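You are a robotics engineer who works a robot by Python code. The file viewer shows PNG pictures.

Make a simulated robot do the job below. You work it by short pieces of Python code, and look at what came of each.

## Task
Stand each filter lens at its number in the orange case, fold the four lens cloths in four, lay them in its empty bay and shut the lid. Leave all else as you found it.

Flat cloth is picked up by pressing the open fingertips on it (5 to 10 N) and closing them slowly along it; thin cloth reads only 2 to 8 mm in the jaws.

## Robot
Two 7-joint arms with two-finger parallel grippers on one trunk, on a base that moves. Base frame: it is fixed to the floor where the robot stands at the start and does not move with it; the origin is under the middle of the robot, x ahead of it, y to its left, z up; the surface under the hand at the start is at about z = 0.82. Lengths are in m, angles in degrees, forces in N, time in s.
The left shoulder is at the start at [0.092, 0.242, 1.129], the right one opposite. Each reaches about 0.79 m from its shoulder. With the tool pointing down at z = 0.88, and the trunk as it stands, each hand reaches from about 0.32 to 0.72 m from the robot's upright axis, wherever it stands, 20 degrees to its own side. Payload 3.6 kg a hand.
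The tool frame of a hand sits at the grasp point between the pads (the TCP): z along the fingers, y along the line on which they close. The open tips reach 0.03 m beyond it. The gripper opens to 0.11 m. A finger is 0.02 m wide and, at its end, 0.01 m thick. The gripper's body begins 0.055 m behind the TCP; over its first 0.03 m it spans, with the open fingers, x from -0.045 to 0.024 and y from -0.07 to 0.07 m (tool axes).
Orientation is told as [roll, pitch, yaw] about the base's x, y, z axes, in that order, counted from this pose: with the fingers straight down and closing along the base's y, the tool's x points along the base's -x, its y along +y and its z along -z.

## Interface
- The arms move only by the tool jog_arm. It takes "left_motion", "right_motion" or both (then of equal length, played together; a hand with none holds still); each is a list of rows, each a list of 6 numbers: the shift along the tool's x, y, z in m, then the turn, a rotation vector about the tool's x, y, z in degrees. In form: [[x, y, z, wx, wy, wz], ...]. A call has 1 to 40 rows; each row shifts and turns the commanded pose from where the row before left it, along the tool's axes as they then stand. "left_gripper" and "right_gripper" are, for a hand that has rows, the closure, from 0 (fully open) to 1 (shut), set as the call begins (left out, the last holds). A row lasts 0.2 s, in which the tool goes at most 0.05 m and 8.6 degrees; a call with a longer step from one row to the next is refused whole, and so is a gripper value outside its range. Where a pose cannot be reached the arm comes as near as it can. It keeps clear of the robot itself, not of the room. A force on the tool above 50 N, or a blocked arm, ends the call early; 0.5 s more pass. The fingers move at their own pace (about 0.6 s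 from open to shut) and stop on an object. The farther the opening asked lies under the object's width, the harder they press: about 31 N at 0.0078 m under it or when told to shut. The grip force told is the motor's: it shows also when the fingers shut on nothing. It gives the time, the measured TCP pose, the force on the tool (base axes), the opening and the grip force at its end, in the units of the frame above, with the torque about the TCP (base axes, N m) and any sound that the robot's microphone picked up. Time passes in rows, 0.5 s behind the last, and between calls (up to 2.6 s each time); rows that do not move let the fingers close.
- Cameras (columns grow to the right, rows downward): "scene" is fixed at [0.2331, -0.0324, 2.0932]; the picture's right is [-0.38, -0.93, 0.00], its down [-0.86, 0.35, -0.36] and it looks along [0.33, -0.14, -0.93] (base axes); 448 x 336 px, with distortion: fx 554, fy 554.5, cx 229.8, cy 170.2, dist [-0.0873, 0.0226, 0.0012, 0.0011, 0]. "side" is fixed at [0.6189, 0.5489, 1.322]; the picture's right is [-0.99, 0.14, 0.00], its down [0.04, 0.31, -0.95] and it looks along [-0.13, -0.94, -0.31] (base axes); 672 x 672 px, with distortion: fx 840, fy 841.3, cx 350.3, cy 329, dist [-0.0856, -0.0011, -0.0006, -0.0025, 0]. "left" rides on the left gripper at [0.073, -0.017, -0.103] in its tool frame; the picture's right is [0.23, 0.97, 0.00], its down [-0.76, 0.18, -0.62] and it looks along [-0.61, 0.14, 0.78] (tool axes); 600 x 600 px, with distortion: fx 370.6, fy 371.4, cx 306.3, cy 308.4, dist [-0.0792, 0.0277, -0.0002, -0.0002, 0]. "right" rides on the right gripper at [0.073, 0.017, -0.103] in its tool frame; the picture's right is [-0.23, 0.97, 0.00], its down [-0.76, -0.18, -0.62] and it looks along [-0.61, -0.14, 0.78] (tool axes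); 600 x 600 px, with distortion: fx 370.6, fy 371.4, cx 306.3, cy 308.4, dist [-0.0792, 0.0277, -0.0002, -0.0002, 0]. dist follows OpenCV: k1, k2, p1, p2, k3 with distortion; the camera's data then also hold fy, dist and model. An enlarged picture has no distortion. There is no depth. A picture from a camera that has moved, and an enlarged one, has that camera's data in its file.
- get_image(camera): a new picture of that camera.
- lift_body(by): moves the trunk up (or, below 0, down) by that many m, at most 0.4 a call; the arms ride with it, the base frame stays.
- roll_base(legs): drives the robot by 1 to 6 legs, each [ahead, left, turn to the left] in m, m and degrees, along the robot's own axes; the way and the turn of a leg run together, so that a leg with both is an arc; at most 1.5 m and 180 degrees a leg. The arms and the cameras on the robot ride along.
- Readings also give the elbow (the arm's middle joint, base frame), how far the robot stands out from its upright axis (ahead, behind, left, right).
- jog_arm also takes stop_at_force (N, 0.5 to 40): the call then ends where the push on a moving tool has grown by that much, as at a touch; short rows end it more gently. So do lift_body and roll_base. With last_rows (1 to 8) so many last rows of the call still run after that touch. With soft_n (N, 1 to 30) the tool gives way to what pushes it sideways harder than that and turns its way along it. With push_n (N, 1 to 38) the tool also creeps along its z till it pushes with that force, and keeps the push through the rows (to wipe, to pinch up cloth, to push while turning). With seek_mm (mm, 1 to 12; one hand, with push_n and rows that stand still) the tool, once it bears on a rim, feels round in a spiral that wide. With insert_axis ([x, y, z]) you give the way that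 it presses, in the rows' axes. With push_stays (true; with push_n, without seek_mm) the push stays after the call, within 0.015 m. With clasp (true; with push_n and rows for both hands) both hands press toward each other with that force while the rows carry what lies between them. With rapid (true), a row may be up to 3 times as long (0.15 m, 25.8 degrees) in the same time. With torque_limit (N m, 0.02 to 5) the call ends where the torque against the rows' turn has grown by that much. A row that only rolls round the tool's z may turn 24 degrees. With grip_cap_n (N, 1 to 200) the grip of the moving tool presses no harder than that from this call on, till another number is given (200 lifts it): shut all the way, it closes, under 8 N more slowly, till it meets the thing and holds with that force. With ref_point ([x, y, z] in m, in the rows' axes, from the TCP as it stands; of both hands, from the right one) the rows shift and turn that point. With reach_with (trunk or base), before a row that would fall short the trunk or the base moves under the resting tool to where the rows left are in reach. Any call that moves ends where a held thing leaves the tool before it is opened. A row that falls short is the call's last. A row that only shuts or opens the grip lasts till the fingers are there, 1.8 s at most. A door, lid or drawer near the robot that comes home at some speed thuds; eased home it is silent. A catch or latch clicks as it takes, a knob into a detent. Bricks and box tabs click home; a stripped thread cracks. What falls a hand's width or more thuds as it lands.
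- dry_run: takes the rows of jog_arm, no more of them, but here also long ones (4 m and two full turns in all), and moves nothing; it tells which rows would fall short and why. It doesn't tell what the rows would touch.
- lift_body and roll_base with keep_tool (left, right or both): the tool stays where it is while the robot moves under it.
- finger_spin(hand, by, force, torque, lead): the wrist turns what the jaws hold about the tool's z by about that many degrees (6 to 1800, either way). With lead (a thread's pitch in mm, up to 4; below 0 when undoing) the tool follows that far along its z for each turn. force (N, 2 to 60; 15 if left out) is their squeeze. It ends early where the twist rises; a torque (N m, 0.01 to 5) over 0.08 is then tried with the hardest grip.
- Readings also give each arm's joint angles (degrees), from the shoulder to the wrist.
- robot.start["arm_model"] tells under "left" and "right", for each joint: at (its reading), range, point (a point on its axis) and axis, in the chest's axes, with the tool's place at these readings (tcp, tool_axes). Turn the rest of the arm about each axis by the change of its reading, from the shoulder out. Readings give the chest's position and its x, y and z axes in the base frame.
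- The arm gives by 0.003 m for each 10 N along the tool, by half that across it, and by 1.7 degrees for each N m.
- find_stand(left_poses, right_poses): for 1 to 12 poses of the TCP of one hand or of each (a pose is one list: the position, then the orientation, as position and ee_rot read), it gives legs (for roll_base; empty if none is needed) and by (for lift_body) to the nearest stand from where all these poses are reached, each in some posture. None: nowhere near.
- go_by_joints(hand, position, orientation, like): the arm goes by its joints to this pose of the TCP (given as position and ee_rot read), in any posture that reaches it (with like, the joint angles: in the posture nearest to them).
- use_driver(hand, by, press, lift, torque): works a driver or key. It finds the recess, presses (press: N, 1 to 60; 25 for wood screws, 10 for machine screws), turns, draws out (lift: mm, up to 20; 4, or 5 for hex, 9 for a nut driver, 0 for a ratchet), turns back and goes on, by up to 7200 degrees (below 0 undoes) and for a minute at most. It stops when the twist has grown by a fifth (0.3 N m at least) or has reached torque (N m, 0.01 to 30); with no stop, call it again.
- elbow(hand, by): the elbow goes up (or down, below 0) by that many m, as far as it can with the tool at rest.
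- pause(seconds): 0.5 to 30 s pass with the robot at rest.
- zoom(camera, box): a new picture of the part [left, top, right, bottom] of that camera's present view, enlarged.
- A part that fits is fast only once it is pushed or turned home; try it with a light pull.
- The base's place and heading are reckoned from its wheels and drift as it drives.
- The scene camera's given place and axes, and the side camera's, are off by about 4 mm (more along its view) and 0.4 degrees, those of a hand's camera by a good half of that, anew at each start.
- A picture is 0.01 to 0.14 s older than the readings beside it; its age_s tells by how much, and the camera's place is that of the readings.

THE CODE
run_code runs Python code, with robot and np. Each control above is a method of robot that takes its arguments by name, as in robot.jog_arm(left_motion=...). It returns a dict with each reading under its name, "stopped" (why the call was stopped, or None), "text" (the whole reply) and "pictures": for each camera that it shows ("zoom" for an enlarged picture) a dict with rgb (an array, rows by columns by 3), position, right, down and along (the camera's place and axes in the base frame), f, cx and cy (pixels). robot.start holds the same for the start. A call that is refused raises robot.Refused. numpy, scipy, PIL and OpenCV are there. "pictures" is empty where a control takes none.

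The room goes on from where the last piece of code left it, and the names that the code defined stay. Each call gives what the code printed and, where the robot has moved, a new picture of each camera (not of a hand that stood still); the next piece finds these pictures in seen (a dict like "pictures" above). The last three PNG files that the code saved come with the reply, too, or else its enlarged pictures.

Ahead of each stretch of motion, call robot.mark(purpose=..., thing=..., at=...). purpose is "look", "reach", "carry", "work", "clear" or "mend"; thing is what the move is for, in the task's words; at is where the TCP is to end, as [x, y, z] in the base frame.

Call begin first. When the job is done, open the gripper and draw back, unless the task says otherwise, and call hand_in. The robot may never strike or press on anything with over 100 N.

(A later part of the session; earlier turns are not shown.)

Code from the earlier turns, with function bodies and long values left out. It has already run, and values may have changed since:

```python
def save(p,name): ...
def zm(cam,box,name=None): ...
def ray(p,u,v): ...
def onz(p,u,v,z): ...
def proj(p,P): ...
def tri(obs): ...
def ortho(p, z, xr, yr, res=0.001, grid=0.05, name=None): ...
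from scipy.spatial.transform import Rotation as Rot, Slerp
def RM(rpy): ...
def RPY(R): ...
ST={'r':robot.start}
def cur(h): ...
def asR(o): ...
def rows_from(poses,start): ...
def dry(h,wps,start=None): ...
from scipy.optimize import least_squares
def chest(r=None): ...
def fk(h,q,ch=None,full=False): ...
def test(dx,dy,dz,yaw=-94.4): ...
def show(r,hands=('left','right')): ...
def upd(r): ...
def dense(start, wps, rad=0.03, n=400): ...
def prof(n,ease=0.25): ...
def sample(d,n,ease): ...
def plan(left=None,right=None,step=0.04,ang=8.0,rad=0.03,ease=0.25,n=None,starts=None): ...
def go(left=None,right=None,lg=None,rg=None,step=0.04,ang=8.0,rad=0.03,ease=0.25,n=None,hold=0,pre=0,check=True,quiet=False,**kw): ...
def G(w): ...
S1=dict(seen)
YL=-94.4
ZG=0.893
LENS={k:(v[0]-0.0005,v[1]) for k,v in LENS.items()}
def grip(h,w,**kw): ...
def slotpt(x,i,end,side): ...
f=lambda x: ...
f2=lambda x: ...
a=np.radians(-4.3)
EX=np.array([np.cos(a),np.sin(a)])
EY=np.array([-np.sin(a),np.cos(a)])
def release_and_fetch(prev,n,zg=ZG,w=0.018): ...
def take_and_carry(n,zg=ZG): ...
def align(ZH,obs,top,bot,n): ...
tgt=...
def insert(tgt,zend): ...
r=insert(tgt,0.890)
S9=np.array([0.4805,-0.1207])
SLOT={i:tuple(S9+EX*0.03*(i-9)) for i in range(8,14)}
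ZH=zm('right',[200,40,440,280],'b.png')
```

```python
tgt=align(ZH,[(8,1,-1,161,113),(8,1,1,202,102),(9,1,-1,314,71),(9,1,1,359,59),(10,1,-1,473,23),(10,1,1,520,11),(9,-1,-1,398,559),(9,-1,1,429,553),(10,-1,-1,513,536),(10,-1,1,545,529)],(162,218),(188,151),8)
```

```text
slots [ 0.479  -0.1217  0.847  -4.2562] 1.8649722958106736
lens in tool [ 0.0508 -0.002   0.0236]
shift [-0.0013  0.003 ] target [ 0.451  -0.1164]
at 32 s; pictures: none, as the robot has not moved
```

```python
r=insert(tgt-[0,0.0004],0.899)
assert r['right_position'][2]<0.907
release_and_fetch(8,13,zg=0.8985)
r=grip('right',0)
assert r['right_grip_width']>0.001
robot.mark(purpose='carry',thing='filter lens 13',at=[*SLOT[13],0.9])
r=go(right=[((*LENS[13],0.97),YL),((SLOT[13][0]-0.04,SLOT[13][1]-0.01,0.968),YL),((SLOT[13][0]-0.012,SLOT[13][1],0.962),YL)],rad=0.022)
ZH=zm('right',[200,40,440,280],'b.png')
ZS=zm('side',[100,260,400,560],'c.png')
```

```text
t=34.9 stopped=stopped in row 8 (right hand): the force on the tool changed by as much as was asked; the commanded pose now lies on the row's line, as far along as the tool got
 right p=[ 0.4502 -0.1163  0.9036] rot=[  0.1   0.1 -94.3] F=[ 0.5 -0.4  0. ] w=0.0023 gf=19.5 q=[  94.1   41.9  -86.4  100.9 -130.8  108.9  -61.7]
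  right joints allow a turn about the tool's z of: [250.0, -120.0]
  stopped in row 8 (right hand): the force on the tool changed by as much as was asked; the commanded pose now lies on the row's line, as far along as the tool got
t=35.7 stopped=None
 right p=[ 0.4502 -0.1169  0.9032] rot=[  0.    0.1 -94.3] F=[-0.3 -0.1  0.3] w=0.0183 gf=0.0 q=[  94.1   42.1  -86.4  101.  -130.7  108.9  -61.8]
  left_mean force: [0.09, -0.06, 0.15]
  right_mean force: [-0.02, -0.07, 0.13]
  right joints allow a turn about the tool's z of: [250.0, -120.0]
t=38.7 stopped=None
 right p=[ 0.2308 -0.3733  0.8975] rot=[  0.    0.3 -94.4] F=[0.  0.  0.3] w=0.0183 gf=0.1 q=[  95.6  107.5  -94.5  132.2 -124.9   97.4  -90.2]
  right joints allow a turn about the tool's z of: [290.0, -80.0]
t=40.0 stopped=None
 right p=[ 0.2311 -0.3732  0.8985] rot=[ -0.1   0.3 -94.4] F=[-0.4  0.2  1.6] w=0.0020 gf=31.4 q=[  95.6  107.4  -94.3  132.  -124.8   97.6  -90.4]
  left_mean force: [0.04, -0.07, 0.18]
  right_mean force: [0.0, -0.07, 0.78]
  right joints allow a turn about the tool's z of: [290.0, -80.0]
t=43.6 stopped=None
 right p=[ 0.5886 -0.1297  0.9611] rot=[ -0.2  -0.3 -94.4] F=[-0.2  0.   0. ] w=0.0023 gf=19.1 q=[ 102.3   22.   -86.3   52.8 -130.2  115.   -93. ]
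  right joints allow a turn about the tool's z of: [270.0, -80.0]
at 44 s; pictures: scene, right, side, b.png, c.png
```

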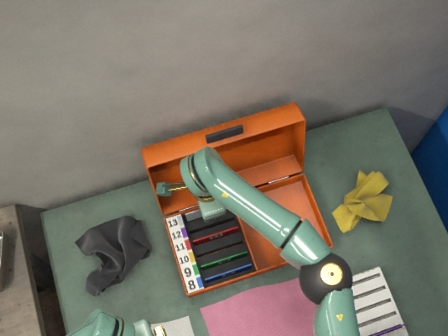

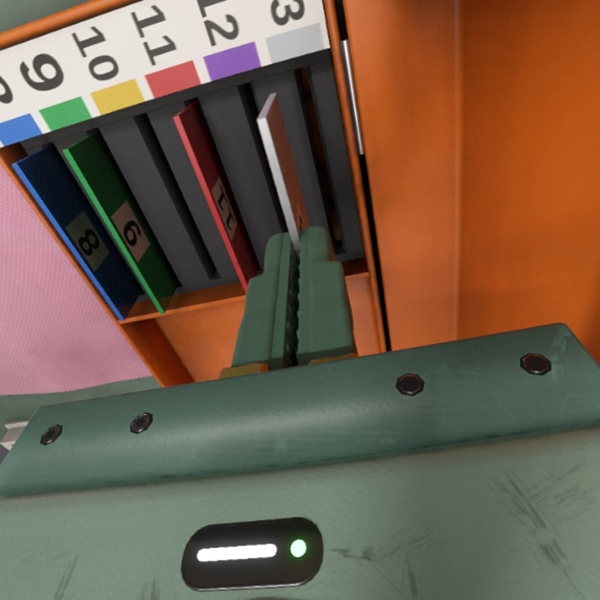

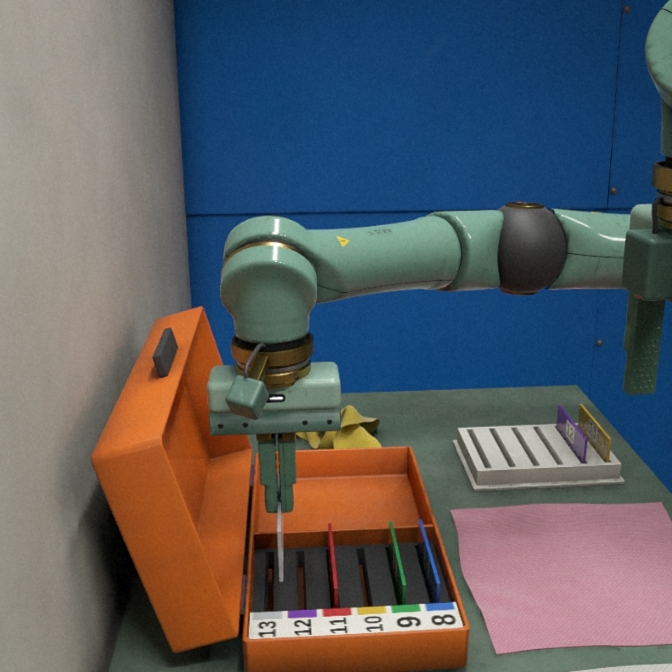

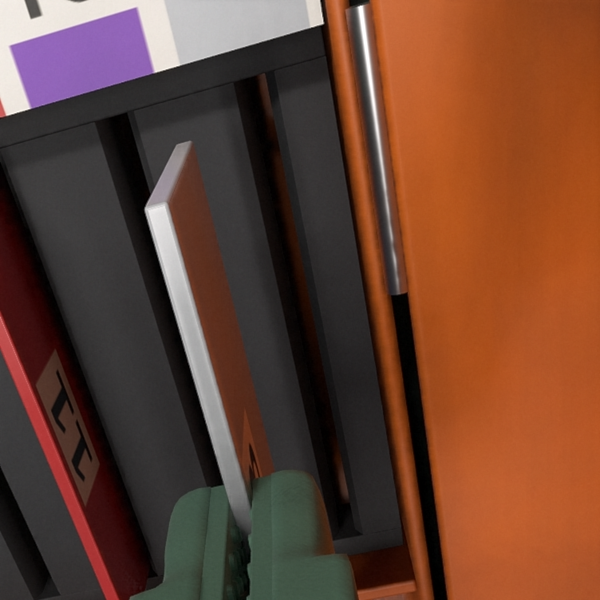

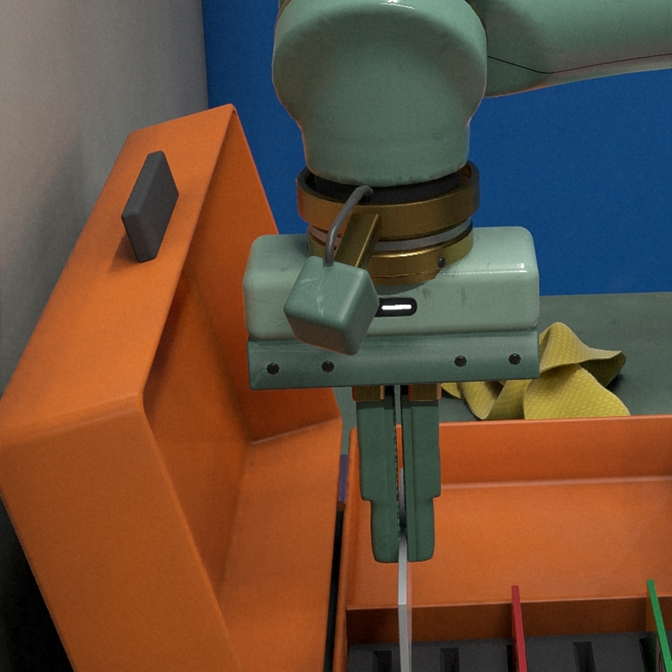

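```python
tgt=align(ZH,[(12,1,-1,96,122),(12,1,1,133,111),(13,1,-1,233,82),(13,1,1,274,70),(13,-1,1,363,534),(10,-1,1,57,593)],(157,207),(184,143),13)
```

```text
slots [ 0.4791 -0.1218  0.8471 -4.4008] 1.9054675144920452
lens in tool [ 0.0511 -0.0031  0.0289]
shift [0.0135 0.0015] target [ 0.6021 -0.1282]
at 44 s; pictures: none, as the robot has not moved
```

```python
ZS=zm('side',[220,480,340,600],'c.png')
ZH2=zm('right',[240,80,320,160],'b.png')
```

```text
at 44 s; pictures: c.png, b.png
```

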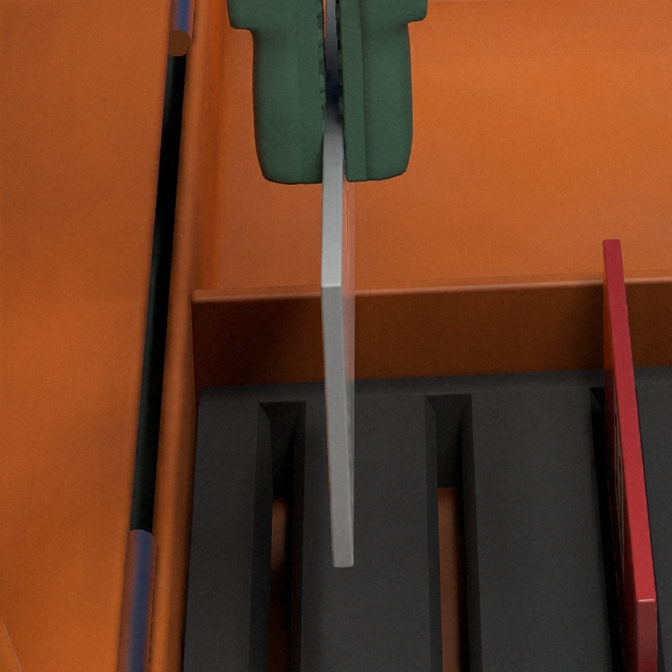

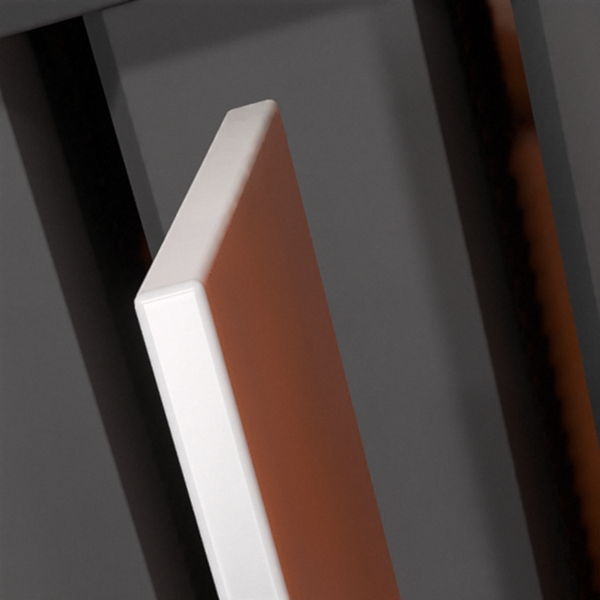

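```python
p,R=cur('right')
A=tri([(ZH2,169,292),(ZS,331,287)]);B=tri([(ZH2,252,104),(ZS,343,567)])
print(A,B,R.T@(A[0]-p),R.T@(B[0]-p))
print(slotpt([0.4791,-0.1218,0.8471,-4.3,0.1108,0.0083],13,1,0))
```

```text
(array([ 0.5904, -0.0777,  0.9365]), [0.0003, 0.0003]) (array([ 0.59  , -0.078 ,  0.8857]), [0.0, 0.0]) [ 0.0521 -0.0022  0.0243] [ 0.0521 -0.0023  0.0751]
[ 0.6029 -0.0756  0.8471]
at 44 s; pictures: none, as the robot has not moved
```

```python
tgt=np.array([0.6010,-0.1288])
r=go(right=[((*tgt,0.945),YL),((*tgt,0.933),YL)],step=0.012,rad=0.008)
r=go(right=[((*tgt,0.898),YL)],step=0.006,ease=0,stop_at_force=4)
assert r['right_position'][2]<0.908
robot.mark(purpose='clear',thing='filter lens 13',at=[*SLOT[13],0.93])
grip('right',0.018)
p,R=cur('right')
robot.mark(purpose='reach',thing='filter lens 12',at=[*LENS[12],ZG])
r=go(right=[((p[0],p[1],0.94),YL),((*LENS[12],0.945),YL),((*LENS[12],ZG),YL)],rad=0.02)
take_and_carry(12)
ZH=zm('right',[200,40,440,280],'b.png')
ZS=zm('side',[220,480,400,660],'c.png')
```

```text
t=44.8 stopped=None
 right p=[ 0.601  -0.1294  0.9332] rot=[  0.4   0.1 -94.4] F=[-0.1 -0.2 -0.1] w=0.0023 gf=19.4 q=[  99.5   19.4  -85.8   47.1 -129.9  110.6  -93.8]
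  right joints allow a turn about the tool's z of: [270.0, -80.0]
t=46.9 stopped=stopped in row 6 (right hand): the force on the tool changed by as much as was asked; the commanded pose now lies on the row's line, as far along as the tool got
 right p=[ 0.6012 -0.1286  0.902 ] rot=[ -0.1   0.2 -94.3] F=[-0.2  0.  -0.1] w=0.0023 gf=19.3 q=[  96.3   18.4  -85.6   45.  -129.5  107.2  -93.2]
  right joints allow a turn about the tool's z of: [270.0, -80.0]
  stopped in row 6 (right hand): the force on the tool changed by as much as was asked; the commanded pose now lies on the row's line, as far along as the tool got
t=47.7 stopped=None
 right p=[ 0.6011 -0.1291  0.9014] rot=[ -0.1   0.1 -94.3] F=[ 0.1 -0.1  0.3] w=0.0183 gf=0.0 q=[  96.3   18.5  -85.6   45.1 -129.5  107.2  -93.2]
  left_mean force: [-0.01, 0.09, 0.21]
  right_mean force: [0.03, -0.08, -0.06]
  right joints allow a turn about the tool's z of: [270.0, -80.0]
t=51.6 stopped=None
 right p=[ 0.2009 -0.3691  0.8935] rot=[  0.1  -0.1 -94.6] F=[-0.1 -0.3  0. ] w=0.0183 gf=0.0 q=[  93.   113.1  -94.4  137.2 -125.5   94.8  -89.1]
  right joints allow a turn about the tool's z of: [290.0, -90.0]
t=52.4 stopped=None
 right p=[ 0.2011 -0.3689  0.8937] rot=[  0.1  -0.1 -94.6] F=[-0.1 -0.1  1.2] w=0.0023 gf=18.0 q=[  92.9  113.   -94.2  137.2 -125.4   94.8  -89.2]
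  left_mean force: [0.23, -0.06, 0.1]
  right_mean force: [0.0, -0.28, 0.54]
  right joints allow a turn about the tool's z of: [290.0, -90.0]
t=56.2 stopped=None
 right p=[ 0.5702 -0.127   0.9371] rot=[  0.1  -0.2 -94.5] F=[-0.1 -0.1 -0.3] w=0.0023 gf=17.5 q=[  98.3   25.9  -83.7   62.1 -132.7  113.8  -87. ]
  right joints allow a turn about the tool's z of: [270.0, -90.0]
at 56 s; pictures: scene, right, side, b.png, c.png
```

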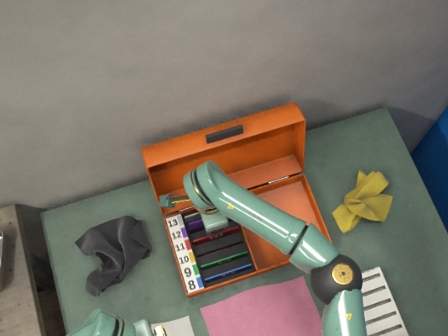

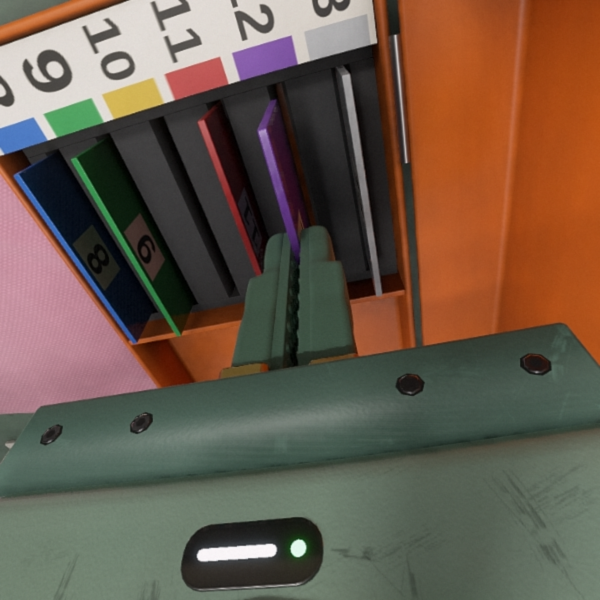

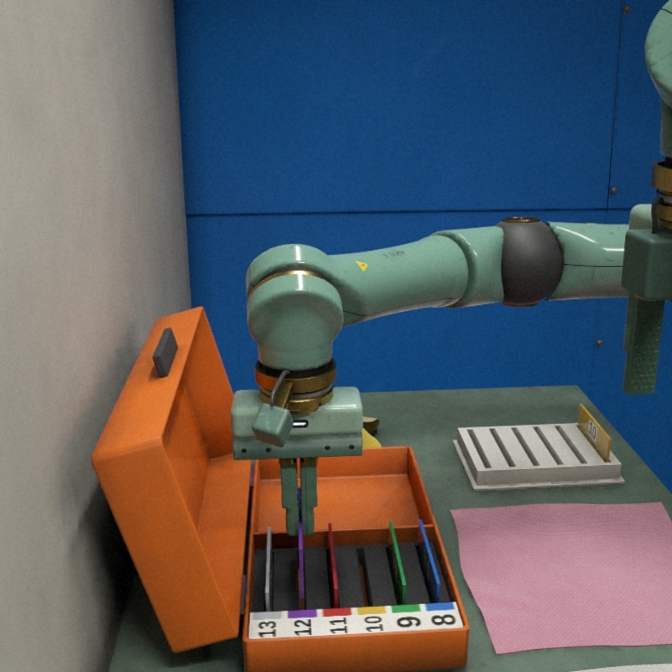

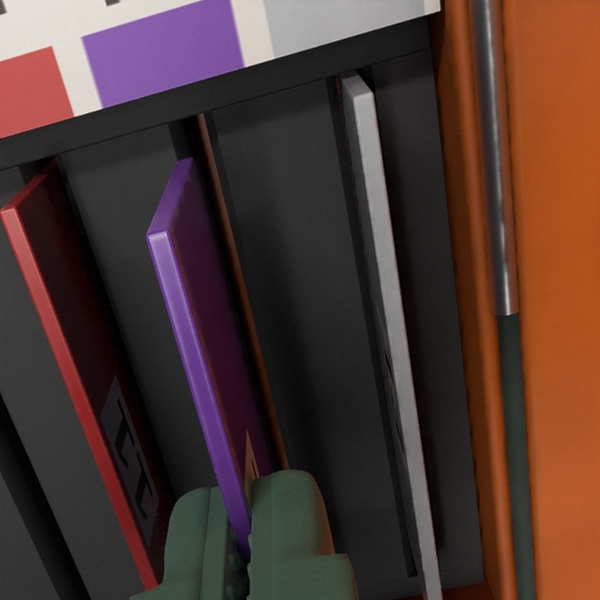

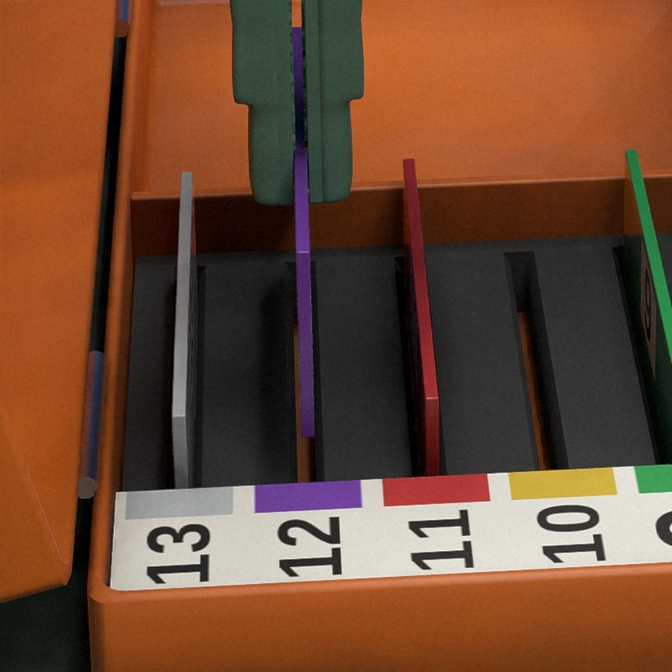

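```python
SXF=[0.4791,-0.1218,0.8471,-4.28,0.1108,0.0083]
def align2(top,bot,n,ts,bs):
    p,R=cur('right')
    A=tri([(ZH,*top),(ZS,*ts)]);B=tri([(ZH,*bot),(ZS,*bs)]);print(A,B,R.T@(A[0]-p))
    d=slotpt(SXF,n,1,0)[:2]-EY*0.0016-(A[0][:2]+B[0][:2])/2
    print('shift',d,proj(ZH,[slotpt(SXF,n,1,-1),slotpt(SXF,n,1,1)]));return p[:2]+d
tgt=align2((157,234),(185,159),12,(303,252),(308,436))
assert np.linalg.norm(tgt-cur('right')[0][:2])<0.005
r=insert(tgt,0.890)
assert r['right_position'][2]<0.899
release_and_fetch(12,10)
take_and_carry(10)
ZH=zm('right',[200,40,440,280],'b.png')
ZS=zm('side',[260,480,440,660],'c.png')
```

```text
(array([ 0.5721, -0.0769,  0.9187]), [0.0001, 0.0001]) (array([ 0.5721, -0.0767,  0.8679]), [0.0001, 0.0001]) [ 0.0501 -0.002   0.0182]
shift [0.0008 0.002 ] [[168.6591 123.4729]
 [211.4631 111.3826]]
t=58.7 stopped=stopped in row 8 (right hand): the force on the tool changed by as much as was asked; the commanded pose now lies on the row's line, as far along as the tool got
 right p=[ 0.571  -0.1248  0.8967] rot=[ -0.1   0.1 -94.2] F=[ 0.3 -0.4 -0.2] w=0.0023 gf=18.1 q=[  94.    25.2  -83.4   60.7 -132.5  108.9  -85.5]
  right joints allow a turn about the tool's z of: [270.0, -90.0]
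  stopped in row 8 (right hand): the force on the tool changed by as much as was asked; the commanded pose now lies on the row's line, as far along as the tool got
t=59.2 stopped=None
 right p=[ 0.5715 -0.1248  0.897 ] rot=[ -0.2   0.1 -94.2] F=[-0.2 -0.1  0. ] w=0.0183 gf=0.1 q=[  94.    25.1  -83.4   60.4 -132.4  109.   -85.7]
  left_mean force: [0.27, 0.03, 0.19]
  right_mean force: [0.01, -0.06, -0.04]
  right joints allow a turn about the tool's z of: [270.0, -90.0]
t=63.3 stopped=None
 right p=[ 0.1716 -0.3685  0.8922] rot=[ -0.1   0.2 -94.8] F=[ 0.  -0.1  0. ] w=0.0183 gf=0.1 q=[  89.   119.2  -93.2  140.8 -124.1   91.   -89.8]
  right joints allow a turn about the tool's z of: [300.0, -90.0]
t=65.4 stopped=None
 right p=[ 0.1712 -0.3682  0.8924] rot=[  0.1   0.1 -94.4] F=[-0.3 -0.4  1.1] w=0.0023 gf=19.2 q=[  88.8  119.4  -93.1  141.  -124.    90.7  -90.1]
  left_mean force: [0.26, -0.08, 0.04]
  right_mean force: [-0.05, -0.16, 0.61]
  right joints allow a turn about the tool's z of: [300.0, -90.0]
t=69.2 stopped=None
 right p=[ 0.5114 -0.1223  0.9367] rot=[  0.1  -0.1 -94.3] F=[-0.2 -0.5  0. ] w=0.0023 gf=19.4 q=[  94.3   34.8  -79.1   83.6 -136.7  118.2  -77.6]
  right joints allow a turn about the tool's z of: [260.0, -100.0]
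at 69 s; pictures: scene, right, side, b.png, c.png
```

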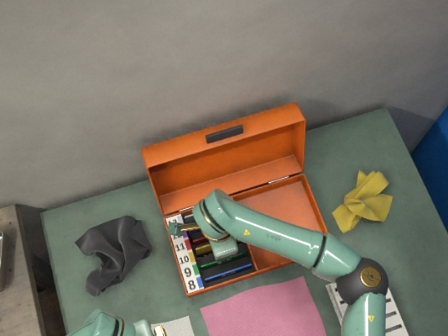

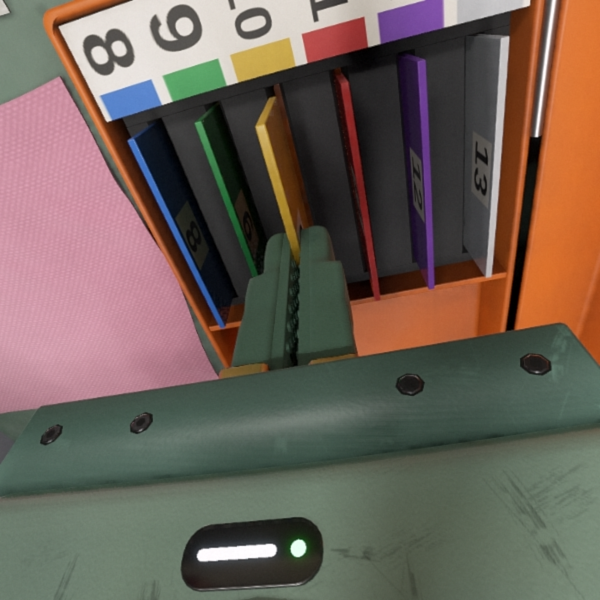

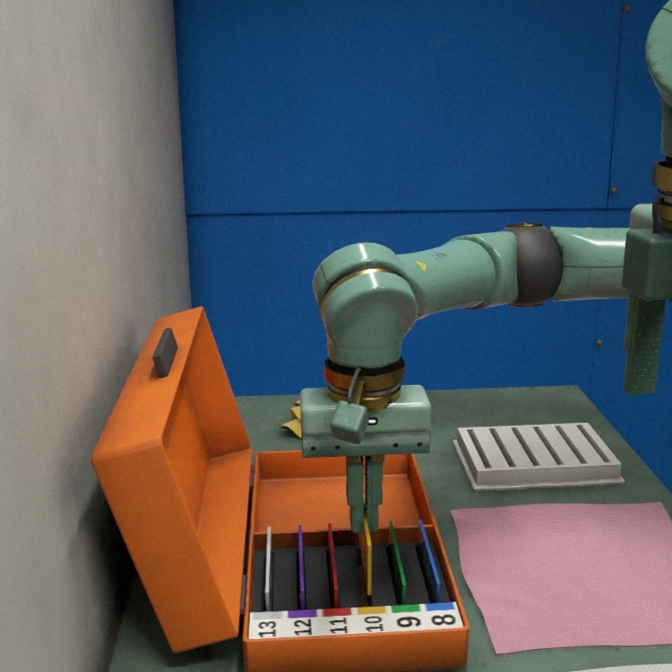

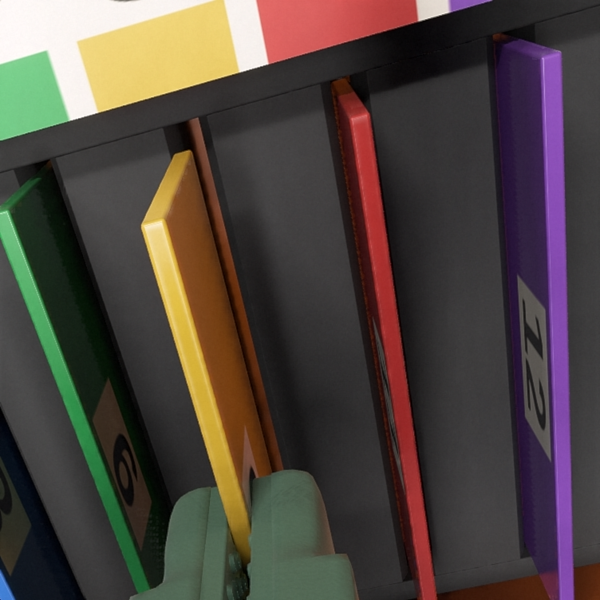

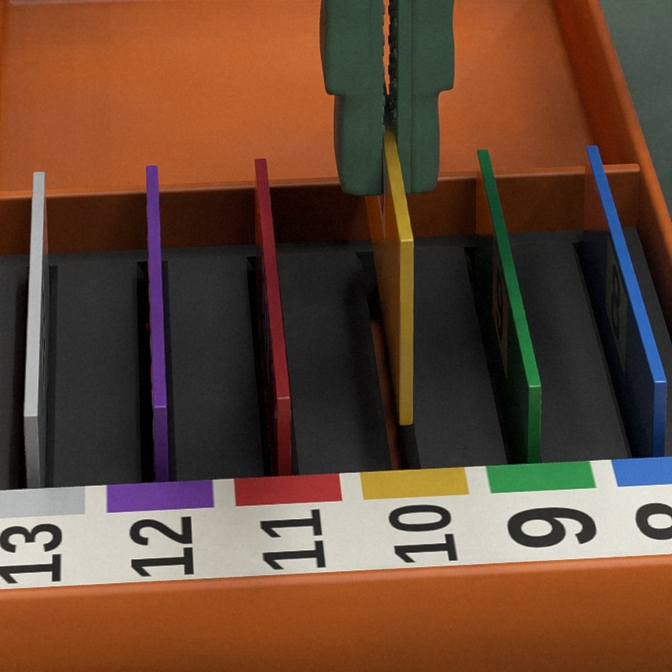

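```python
tgt=align2((152,223),(183,152),10,(406,240),(406,423))
assert np.linalg.norm(tgt-cur('right')[0][:2])<0.005
r=insert(tgt,0.890)
assert r['right_position'][2]<0.899
robot.mark(purpose='clear',thing='filter lens 10',at=[*SLOT[10],0.95])
grip('right',0.018)
ZS=zm('side',[260,480,470,670],'c.png')
```

```text
(array([ 0.5134, -0.0708,  0.9205]), [0.0, 0.0]) (array([ 0.5133, -0.0708,  0.8697]), [0.0003, 0.0003]) [ 0.0516 -0.0019  0.0161]
shift [-0.0003  0.0004] [[163.8086 126.4494]
 [206.6511 114.5662]]
t=71.7 stopped=stopped in row 8 (right hand): the force on the tool changed by as much as was asked; the commanded pose now lies on the row's line, as far along as the tool got
 right p=[ 0.5111 -0.1218  0.8947] rot=[  0.   -0.1 -94.7] F=[ 0.5 -0.2  0. ] w=0.0023 gf=19.1 q=[  89.6   34.5  -79.3   83.  -137.5  113.2  -74.9]
  right joints allow a turn about the tool's z of: [260.0, -100.0]
  stopped in row 8 (right hand): the force on the tool changed by as much as was asked; the commanded pose now lies on the row's line, as far along as the tool got
t=72.5 stopped=None
 right p=[ 0.5109 -0.1224  0.8945] rot=[  0.   -0.1 -94.7] F=[-0.2  0.   0.2] w=0.0183 gf=0.0 q=[  89.5   34.6  -79.4   83.1 -137.5  113.2  -75. ]
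  left_mean force: [0.14, 0.12, 0.02]
  right_mean force: [-0.09, -0.15, 0.13]
  right joints allow a turn about the tool's z of: [260.0, -100.0]
at 73 s; pictures: scene, right, side, c.png
```

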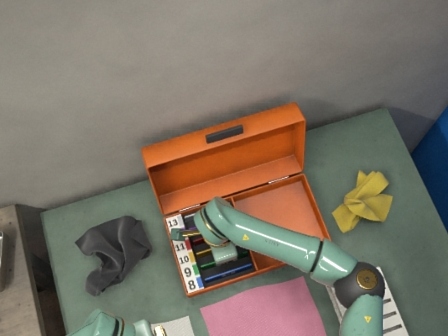

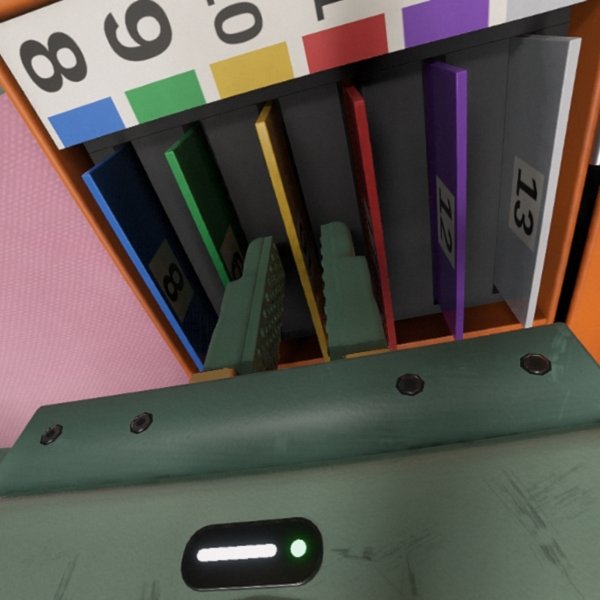

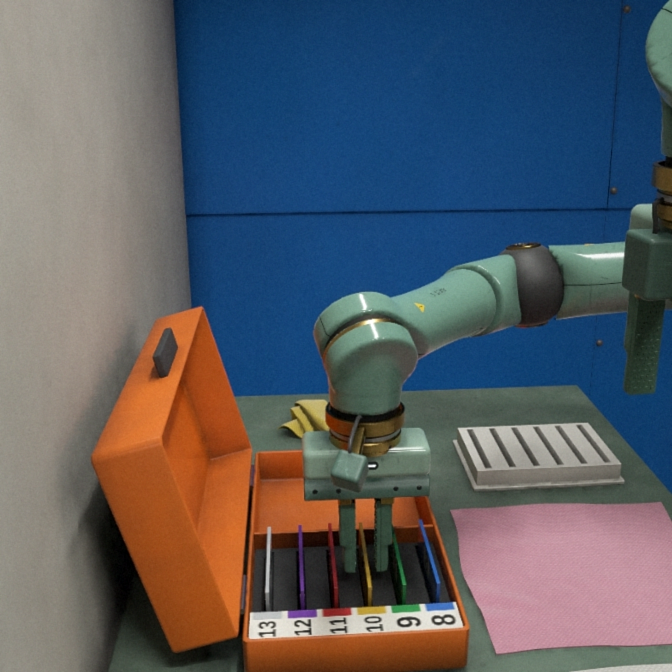

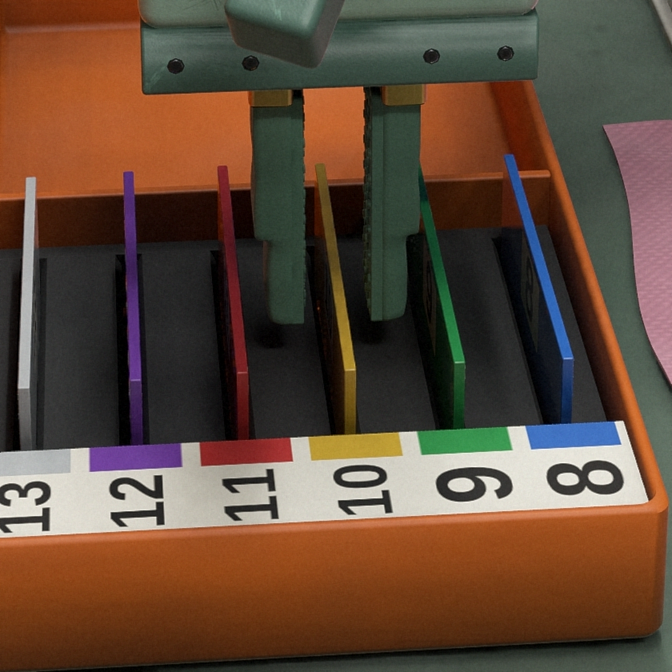

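```python
ZT=0.825
H=S1['right']
PK=np.array([onz(H,*uv,ZT) for uv in [(403,242),(224,264),(163,56),(408,13)]]);print('pink FL FR NR NL\n',PK)
print([np.linalg.norm(PK[i]-PK[(i+1)%4]) for i in range(4)])
ortho(H,ZT,(0.1,0.45),(-0.32,0.08),res=0.0005,name='a.png')
zm('left',[185,235,355,375],'b.png')
zm('side',[270,370,390,470],'c.png')
```

```text
pink FL FR NR NL
 [[ 0.4061 -0.0318  0.825 ]
 [ 0.3831 -0.2772  0.825 ]
 [ 0.1361 -0.2498  0.825 ]
 [ 0.1584 -0.0062  0.825 ]]
[np.float64(0.2465097394858886), np.float64(0.24851828347887825), np.float64(0.24461121004599368), np.float64(0.24905151926949426)]
at 73 s; pictures: a.png, b.png, c.png
```

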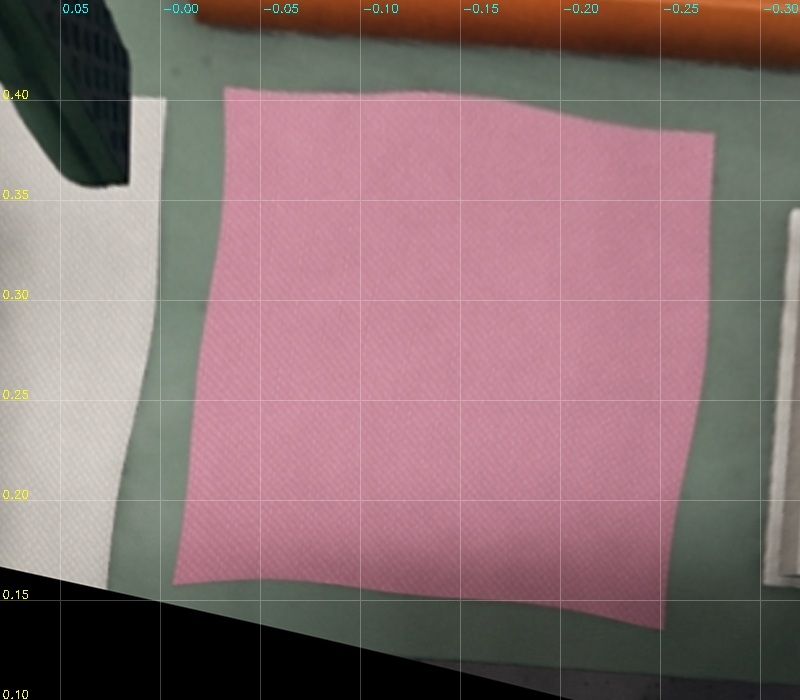

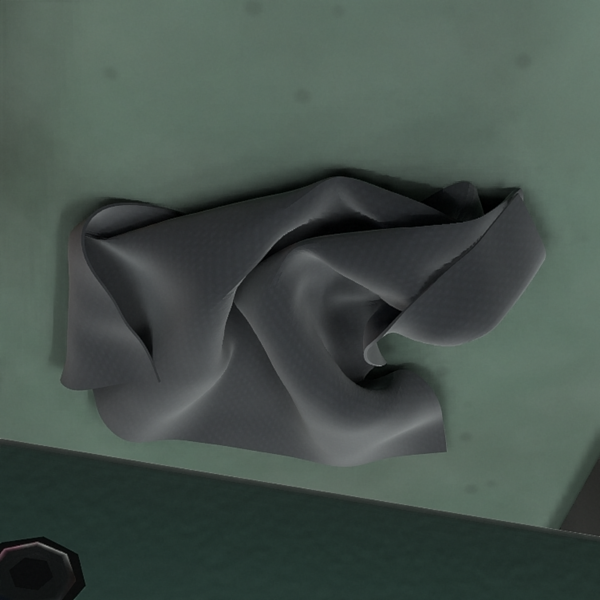

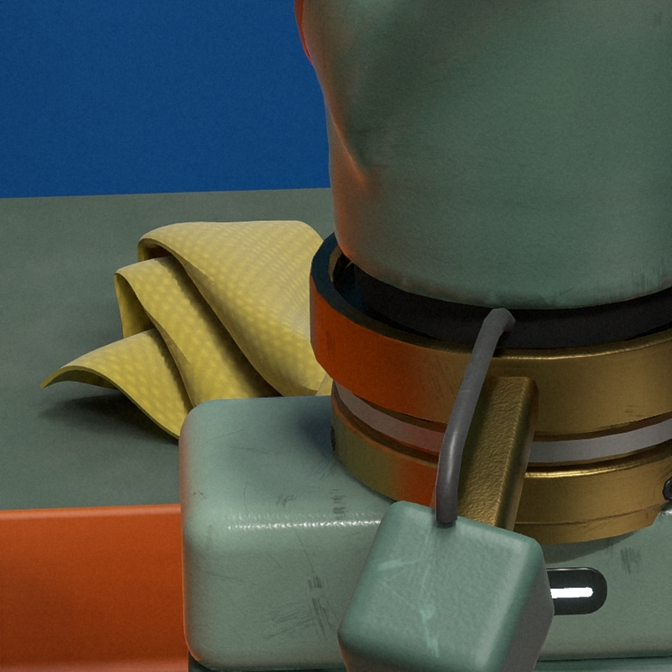

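```python
def frame(th):
    a=np.radians(th);return np.array([np.cos(a),np.sin(a),0]),np.array([-np.sin(a),np.cos(a),0])
UP=np.array([0,0,1.])
def OR(yaw,lean=None):
    # lean: horizontal vector (deg) toward which the wrist leans
    R=RM([0,0,yaw])
    if lean is not None:
        l=np.array([lean[0],lean[1],0.]);R=Rot.from_rotvec(np.cross(UP,l),degrees=True).as_matrix()@R
    return R
def T(tip,R):
    R=asR(R);return (np.array(tip,float)-0.03*R[:,2],R)
def tip(h):
    p,R=cur(h);return p+0.03*R[:,2]
def dry2(left=None,right=None):
    m={}
    for h,w in (('left',left),('right',right)):
        if w: m[h+'_motion']=rows_from([(np.array(p,float),asR(o)) for p,o in w],cur(h))
    print(robot.dry_run(**m)['text'])
TH=-5.6;U,V=frame(TH);C=np.array([0.271,-0.1435,ZT])
for ln in [0,6]:
    RL=OR(TH+90,V[:2]*ln);RR=OR(TH-90,-V[:2]*ln)
    RL2=OR(TH+90,V[:2]*ln+U[:2]*15);RR2=OR(TH-90,-V[:2]*ln+U[:2]*15)
    a=C+V*0.105;b=C-V*0.105
    pr=cur('right')[0]
    dry2([(cur('left')[0],0),T(a+UP*0.03,RL),T(a,RL),T(a+UP*0.13-U*0.04,RL2),T(a+U*0.1+UP*0.01,RL2)],
         [(pr+UP*0.06,YL),T(b+UP*0.03,RR),T(b,RR),T(b+UP*0.13-U*0.04,RR2),T(b+U*0.1+UP*0.01,RR2)])
```

```text
every row is in reach
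every row is in reach
at 73 s; pictures: scene, side
```

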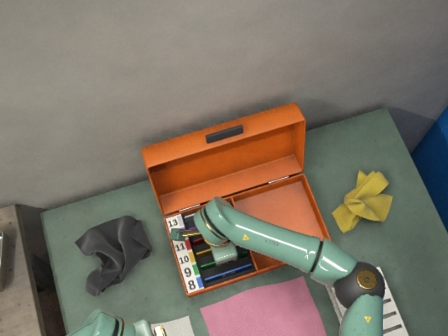

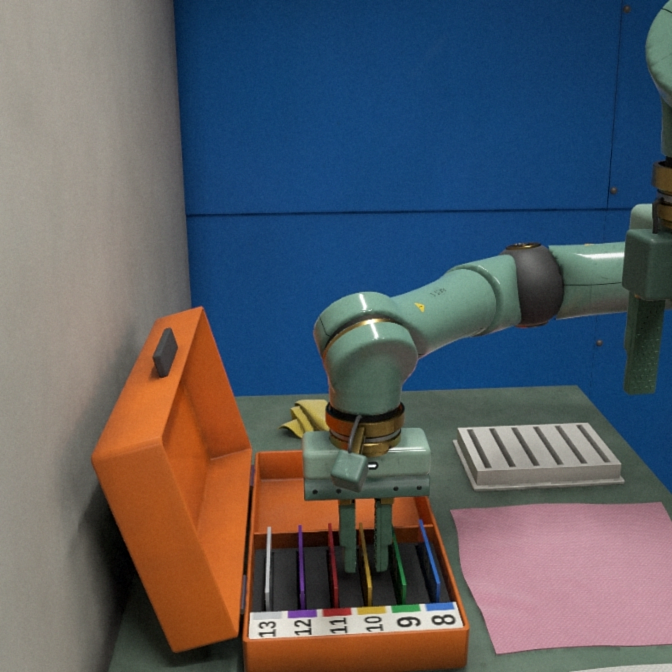

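```python
RL=OR(TH+90,V[:2]*3);RR=OR(TH-90,-V[:2]*3)
a=C+V*0.107;b=C-V*0.107
pr=cur('right')[0]
robot.mark(purpose='reach',thing='pink lens cloth',at=list(b+UP*0.03))
r=go(left=[T(a+V*0.05+UP*0.13,OR(TH+75)),T(a+UP*0.045,RL)],right=[(pr+UP*0.06,YL),T(b+UP*0.10+U*0.04,RR),T(b+UP*0.045,RR)],lg=G(0.045),rad=0.03)
ortho(seen['left'],ZT,(0.1,0.5),(-0.2,0.3),res=0.0007,name='a.png');ortho(seen['right'],ZT,(0.1,0.5),(-0.5,0.0),res=0.0007,name='b.png');
```

```text
t=76.5 stopped=None
 left p=[ 0.2817 -0.0353  0.9001] rot=[ 0.1  3.  84.2] F=[0.2 0.2 0.1] w=0.0452 gf=0.0 q=[  98.3   -6.3  -94.4   99.2 -125.3  100.6  -21.3]
 right p=[ 0.261  -0.2525  0.9011] rot=[ -0.3   3.1 -95.3] F=[ 0.  -0.5  0. ] w=0.0183 gf=0.0 q=[  78.7   88.3  -76.2  140.6 -125.9   99.   -62.6]
  left joints allow a turn about the tool's z of: [160.0, -210.0]
  right joints allow a turn about the tool's z of: [230.0, -110.0]
at 76 s; pictures: scene, right, left, side, a.png, b.png
```

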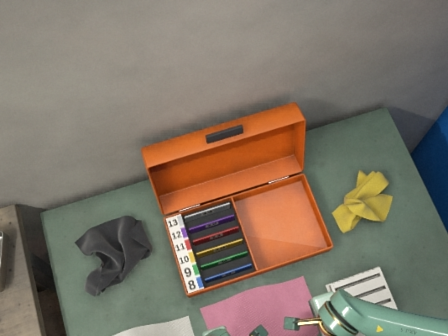

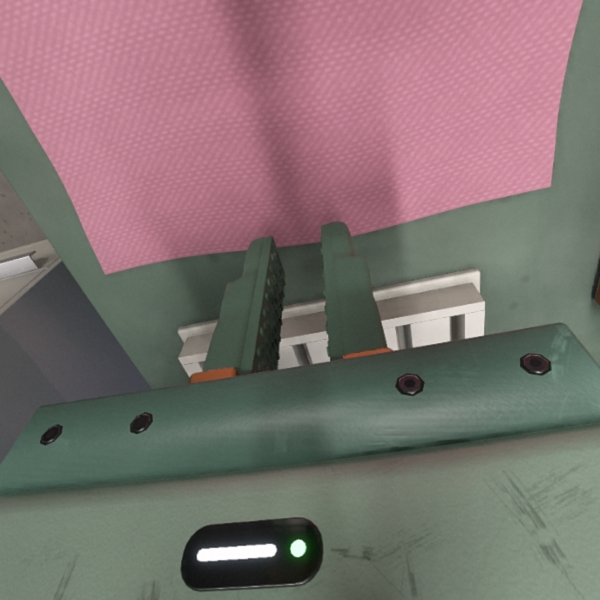

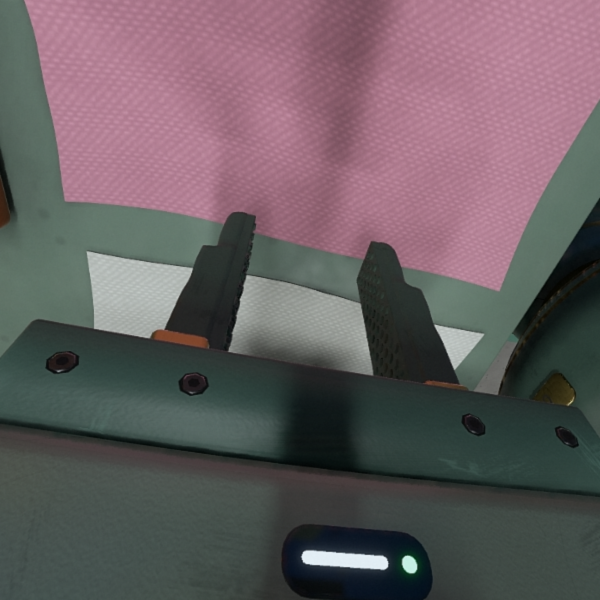

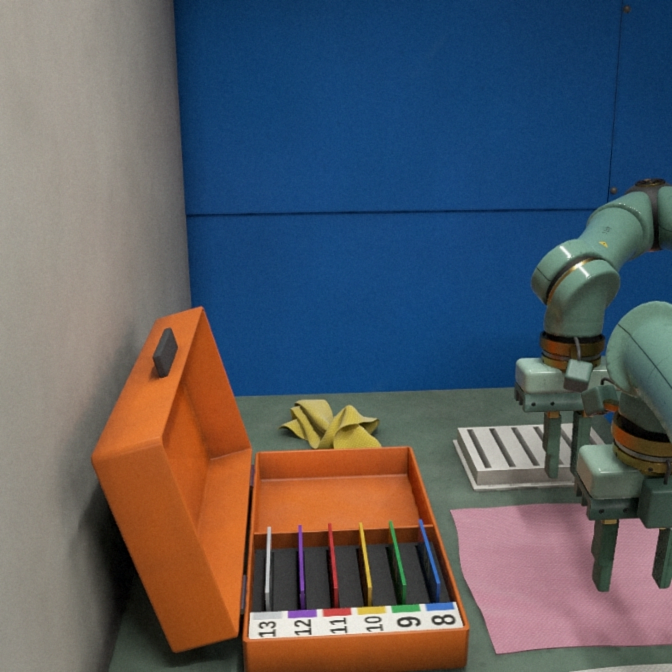

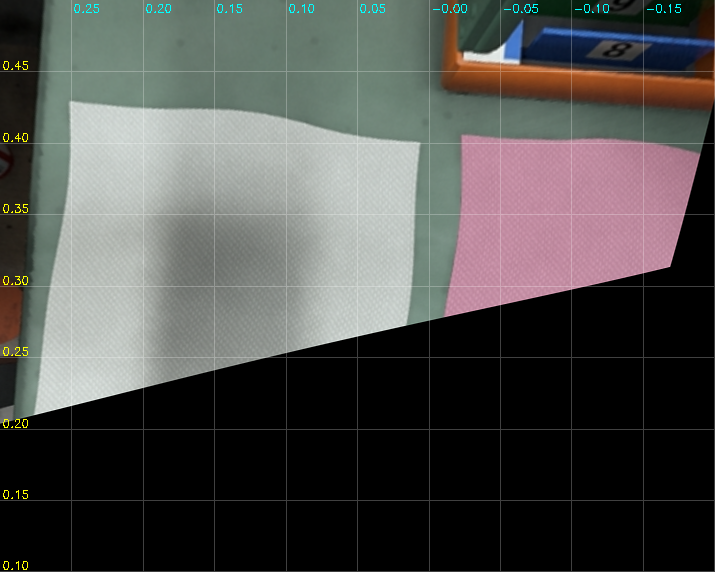

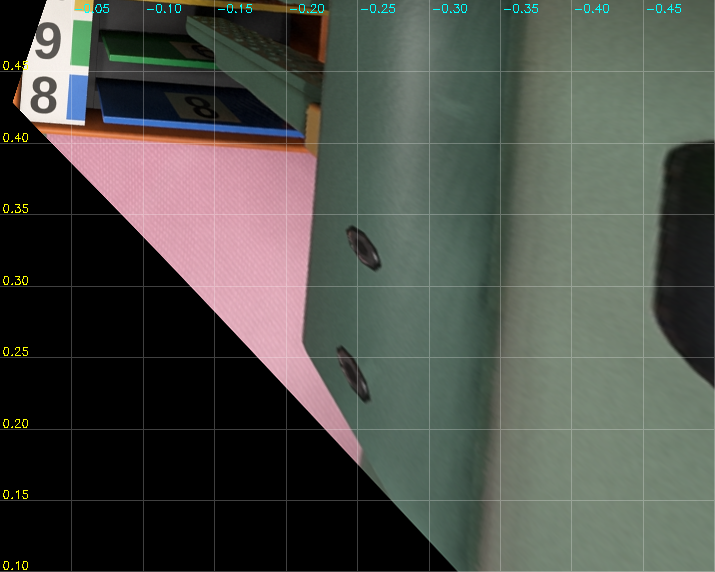

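```python
def img(c): return robot.get_image(camera=c)['pictures'][c]
HL=seen['left'];HR=seen['right']
for z in [0.825,0.822]:
    FL=onz(HL,64,201,z);NL=onz(HL,500,291,z);FR=onz(HR,551,186,z);NR=onz(HR,105,274,z)
    print(z,FL,NL,np.linalg.norm(FL-NL),(FL+NL)/2,'|',FR,NR,np.linalg.norm(FR-NR),(FR+NR)/2)
print(onz(HL,300,243,0.824),onz(HR,300,244,0.824))
print(ST['r']['left_elbow'],ST['r']['right_elbow'])
p,R=cur('left');print(proj(HL,[p+R@np.array([0.01,-0.0236,0.03]),p+R@np.array([0.01,0.0236,0.03])]))
```

```text
0.825 [ 0.4047 -0.0285  0.825 ] [ 0.1588 -0.0025  0.825 ] 0.24718108748546108 [ 0.2817 -0.0155  0.825 ] | [ 0.3809 -0.2766  0.825 ] [ 0.1358 -0.2512  0.825 ] 0.24637082819795364 [ 0.2583 -0.2639  0.825 ]
0.822 [ 0.4065 -0.0273  0.822 ] [ 0.1567 -0.0008  0.822 ] 0.25124879600140393 [ 0.2816 -0.0141  0.822 ] | [ 0.3824 -0.2781  0.822 ] [ 0.1334 -0.2522  0.822 ] 0.2504207596203858 [ 0.2579 -0.2652  0.822 ]
[ 0.2819 -0.0182  0.824 ] [ 0.2506 -0.2695  0.824 ]
[0.3309, 0.259, 1.11] [0.0641, -0.4729, 1.121]
[[252.6983 216.7772]
 [368.7734 241.4624]]
at 76 s; pictures: none, as the robot has not moved
```

```python
Z6=[0.]*6
def press(hands,f=7,n=4,**kw):
    r=upd(robot.jog_arm(**{h+'_motion':[Z6]*n for h in hands},push_n=f,**kw));show(r,hands);return r
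def pinch(hands,f=7,n=7,cap=30):
    kw={h+'_gripper':1.0 for h in hands}
    return press(hands,f,n,grip_cap_n=cap,**kw)
a=np.array([0.280,-0.033,0.829]);b=np.array([0.2597,-0.2505,0.829])
r=go(left=[T(a,RL)],right=[T(b,RR)],rg=G(0.045),step=0.015)
robot.mark(purpose='work',thing='pink lens cloth',at=list(b+UP*0.025))
r=press(['left','right'])
print(tip('left'),tip('right'))
```

```text
t=77.7 stopped=None
 left p=[ 0.2798 -0.0311  0.8595] rot=[-0.1  3.  84.5] F=[0.  0.1 0.3] w=0.0452 gf=0.0 q=[  94.2   -5.8  -98.4   99.  -128.6   96.8  -19.1]
 right p=[ 0.2592 -0.2521  0.8589] rot=[  0.1   2.9 -95.8] F=[ 0.1 -0.1  0.1] w=0.0452 gf=0.1 q=[  72.8   86.9  -80.2  139.2 -131.1   91.2  -57.8]
  left joints allow a turn about the tool's z of: [160.0, -210.0]
  right joints allow a turn about the tool's z of: [230.0, -110.0]
t=79.0 stopped=None
 left p=[ 0.2793 -0.0321  0.8507] rot=[-0.1  3.  84.4] F=[-0.6  0.   3.7] w=0.0452 gf=0.0 q=[  93.2   -6.1  -99.2   98.3 -129.1   96.   -19. ]
 right p=[ 0.2595 -0.2513  0.853 ] rot=[  0.1   2.8 -95.7] F=[-0.7 -1.   6.2] w=0.0452 gf=0.0 q=[  72.    86.3  -80.7  138.7 -131.9   90.4  -57.2]
  left_mean force: [0.23, 0.03, 0.54]
  right_mean force: [-0.16, -0.33, 2.54]
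  left joints allow a turn about the tool's z of: [160.0, -210.0]
  right joints allow a turn about the tool's z of: [230.0, -110.0]
[ 0.2792 -0.0337  0.8207] [ 0.2597 -0.2498  0.823 ]
at 79 s; pictures: scene, right, left, side
```

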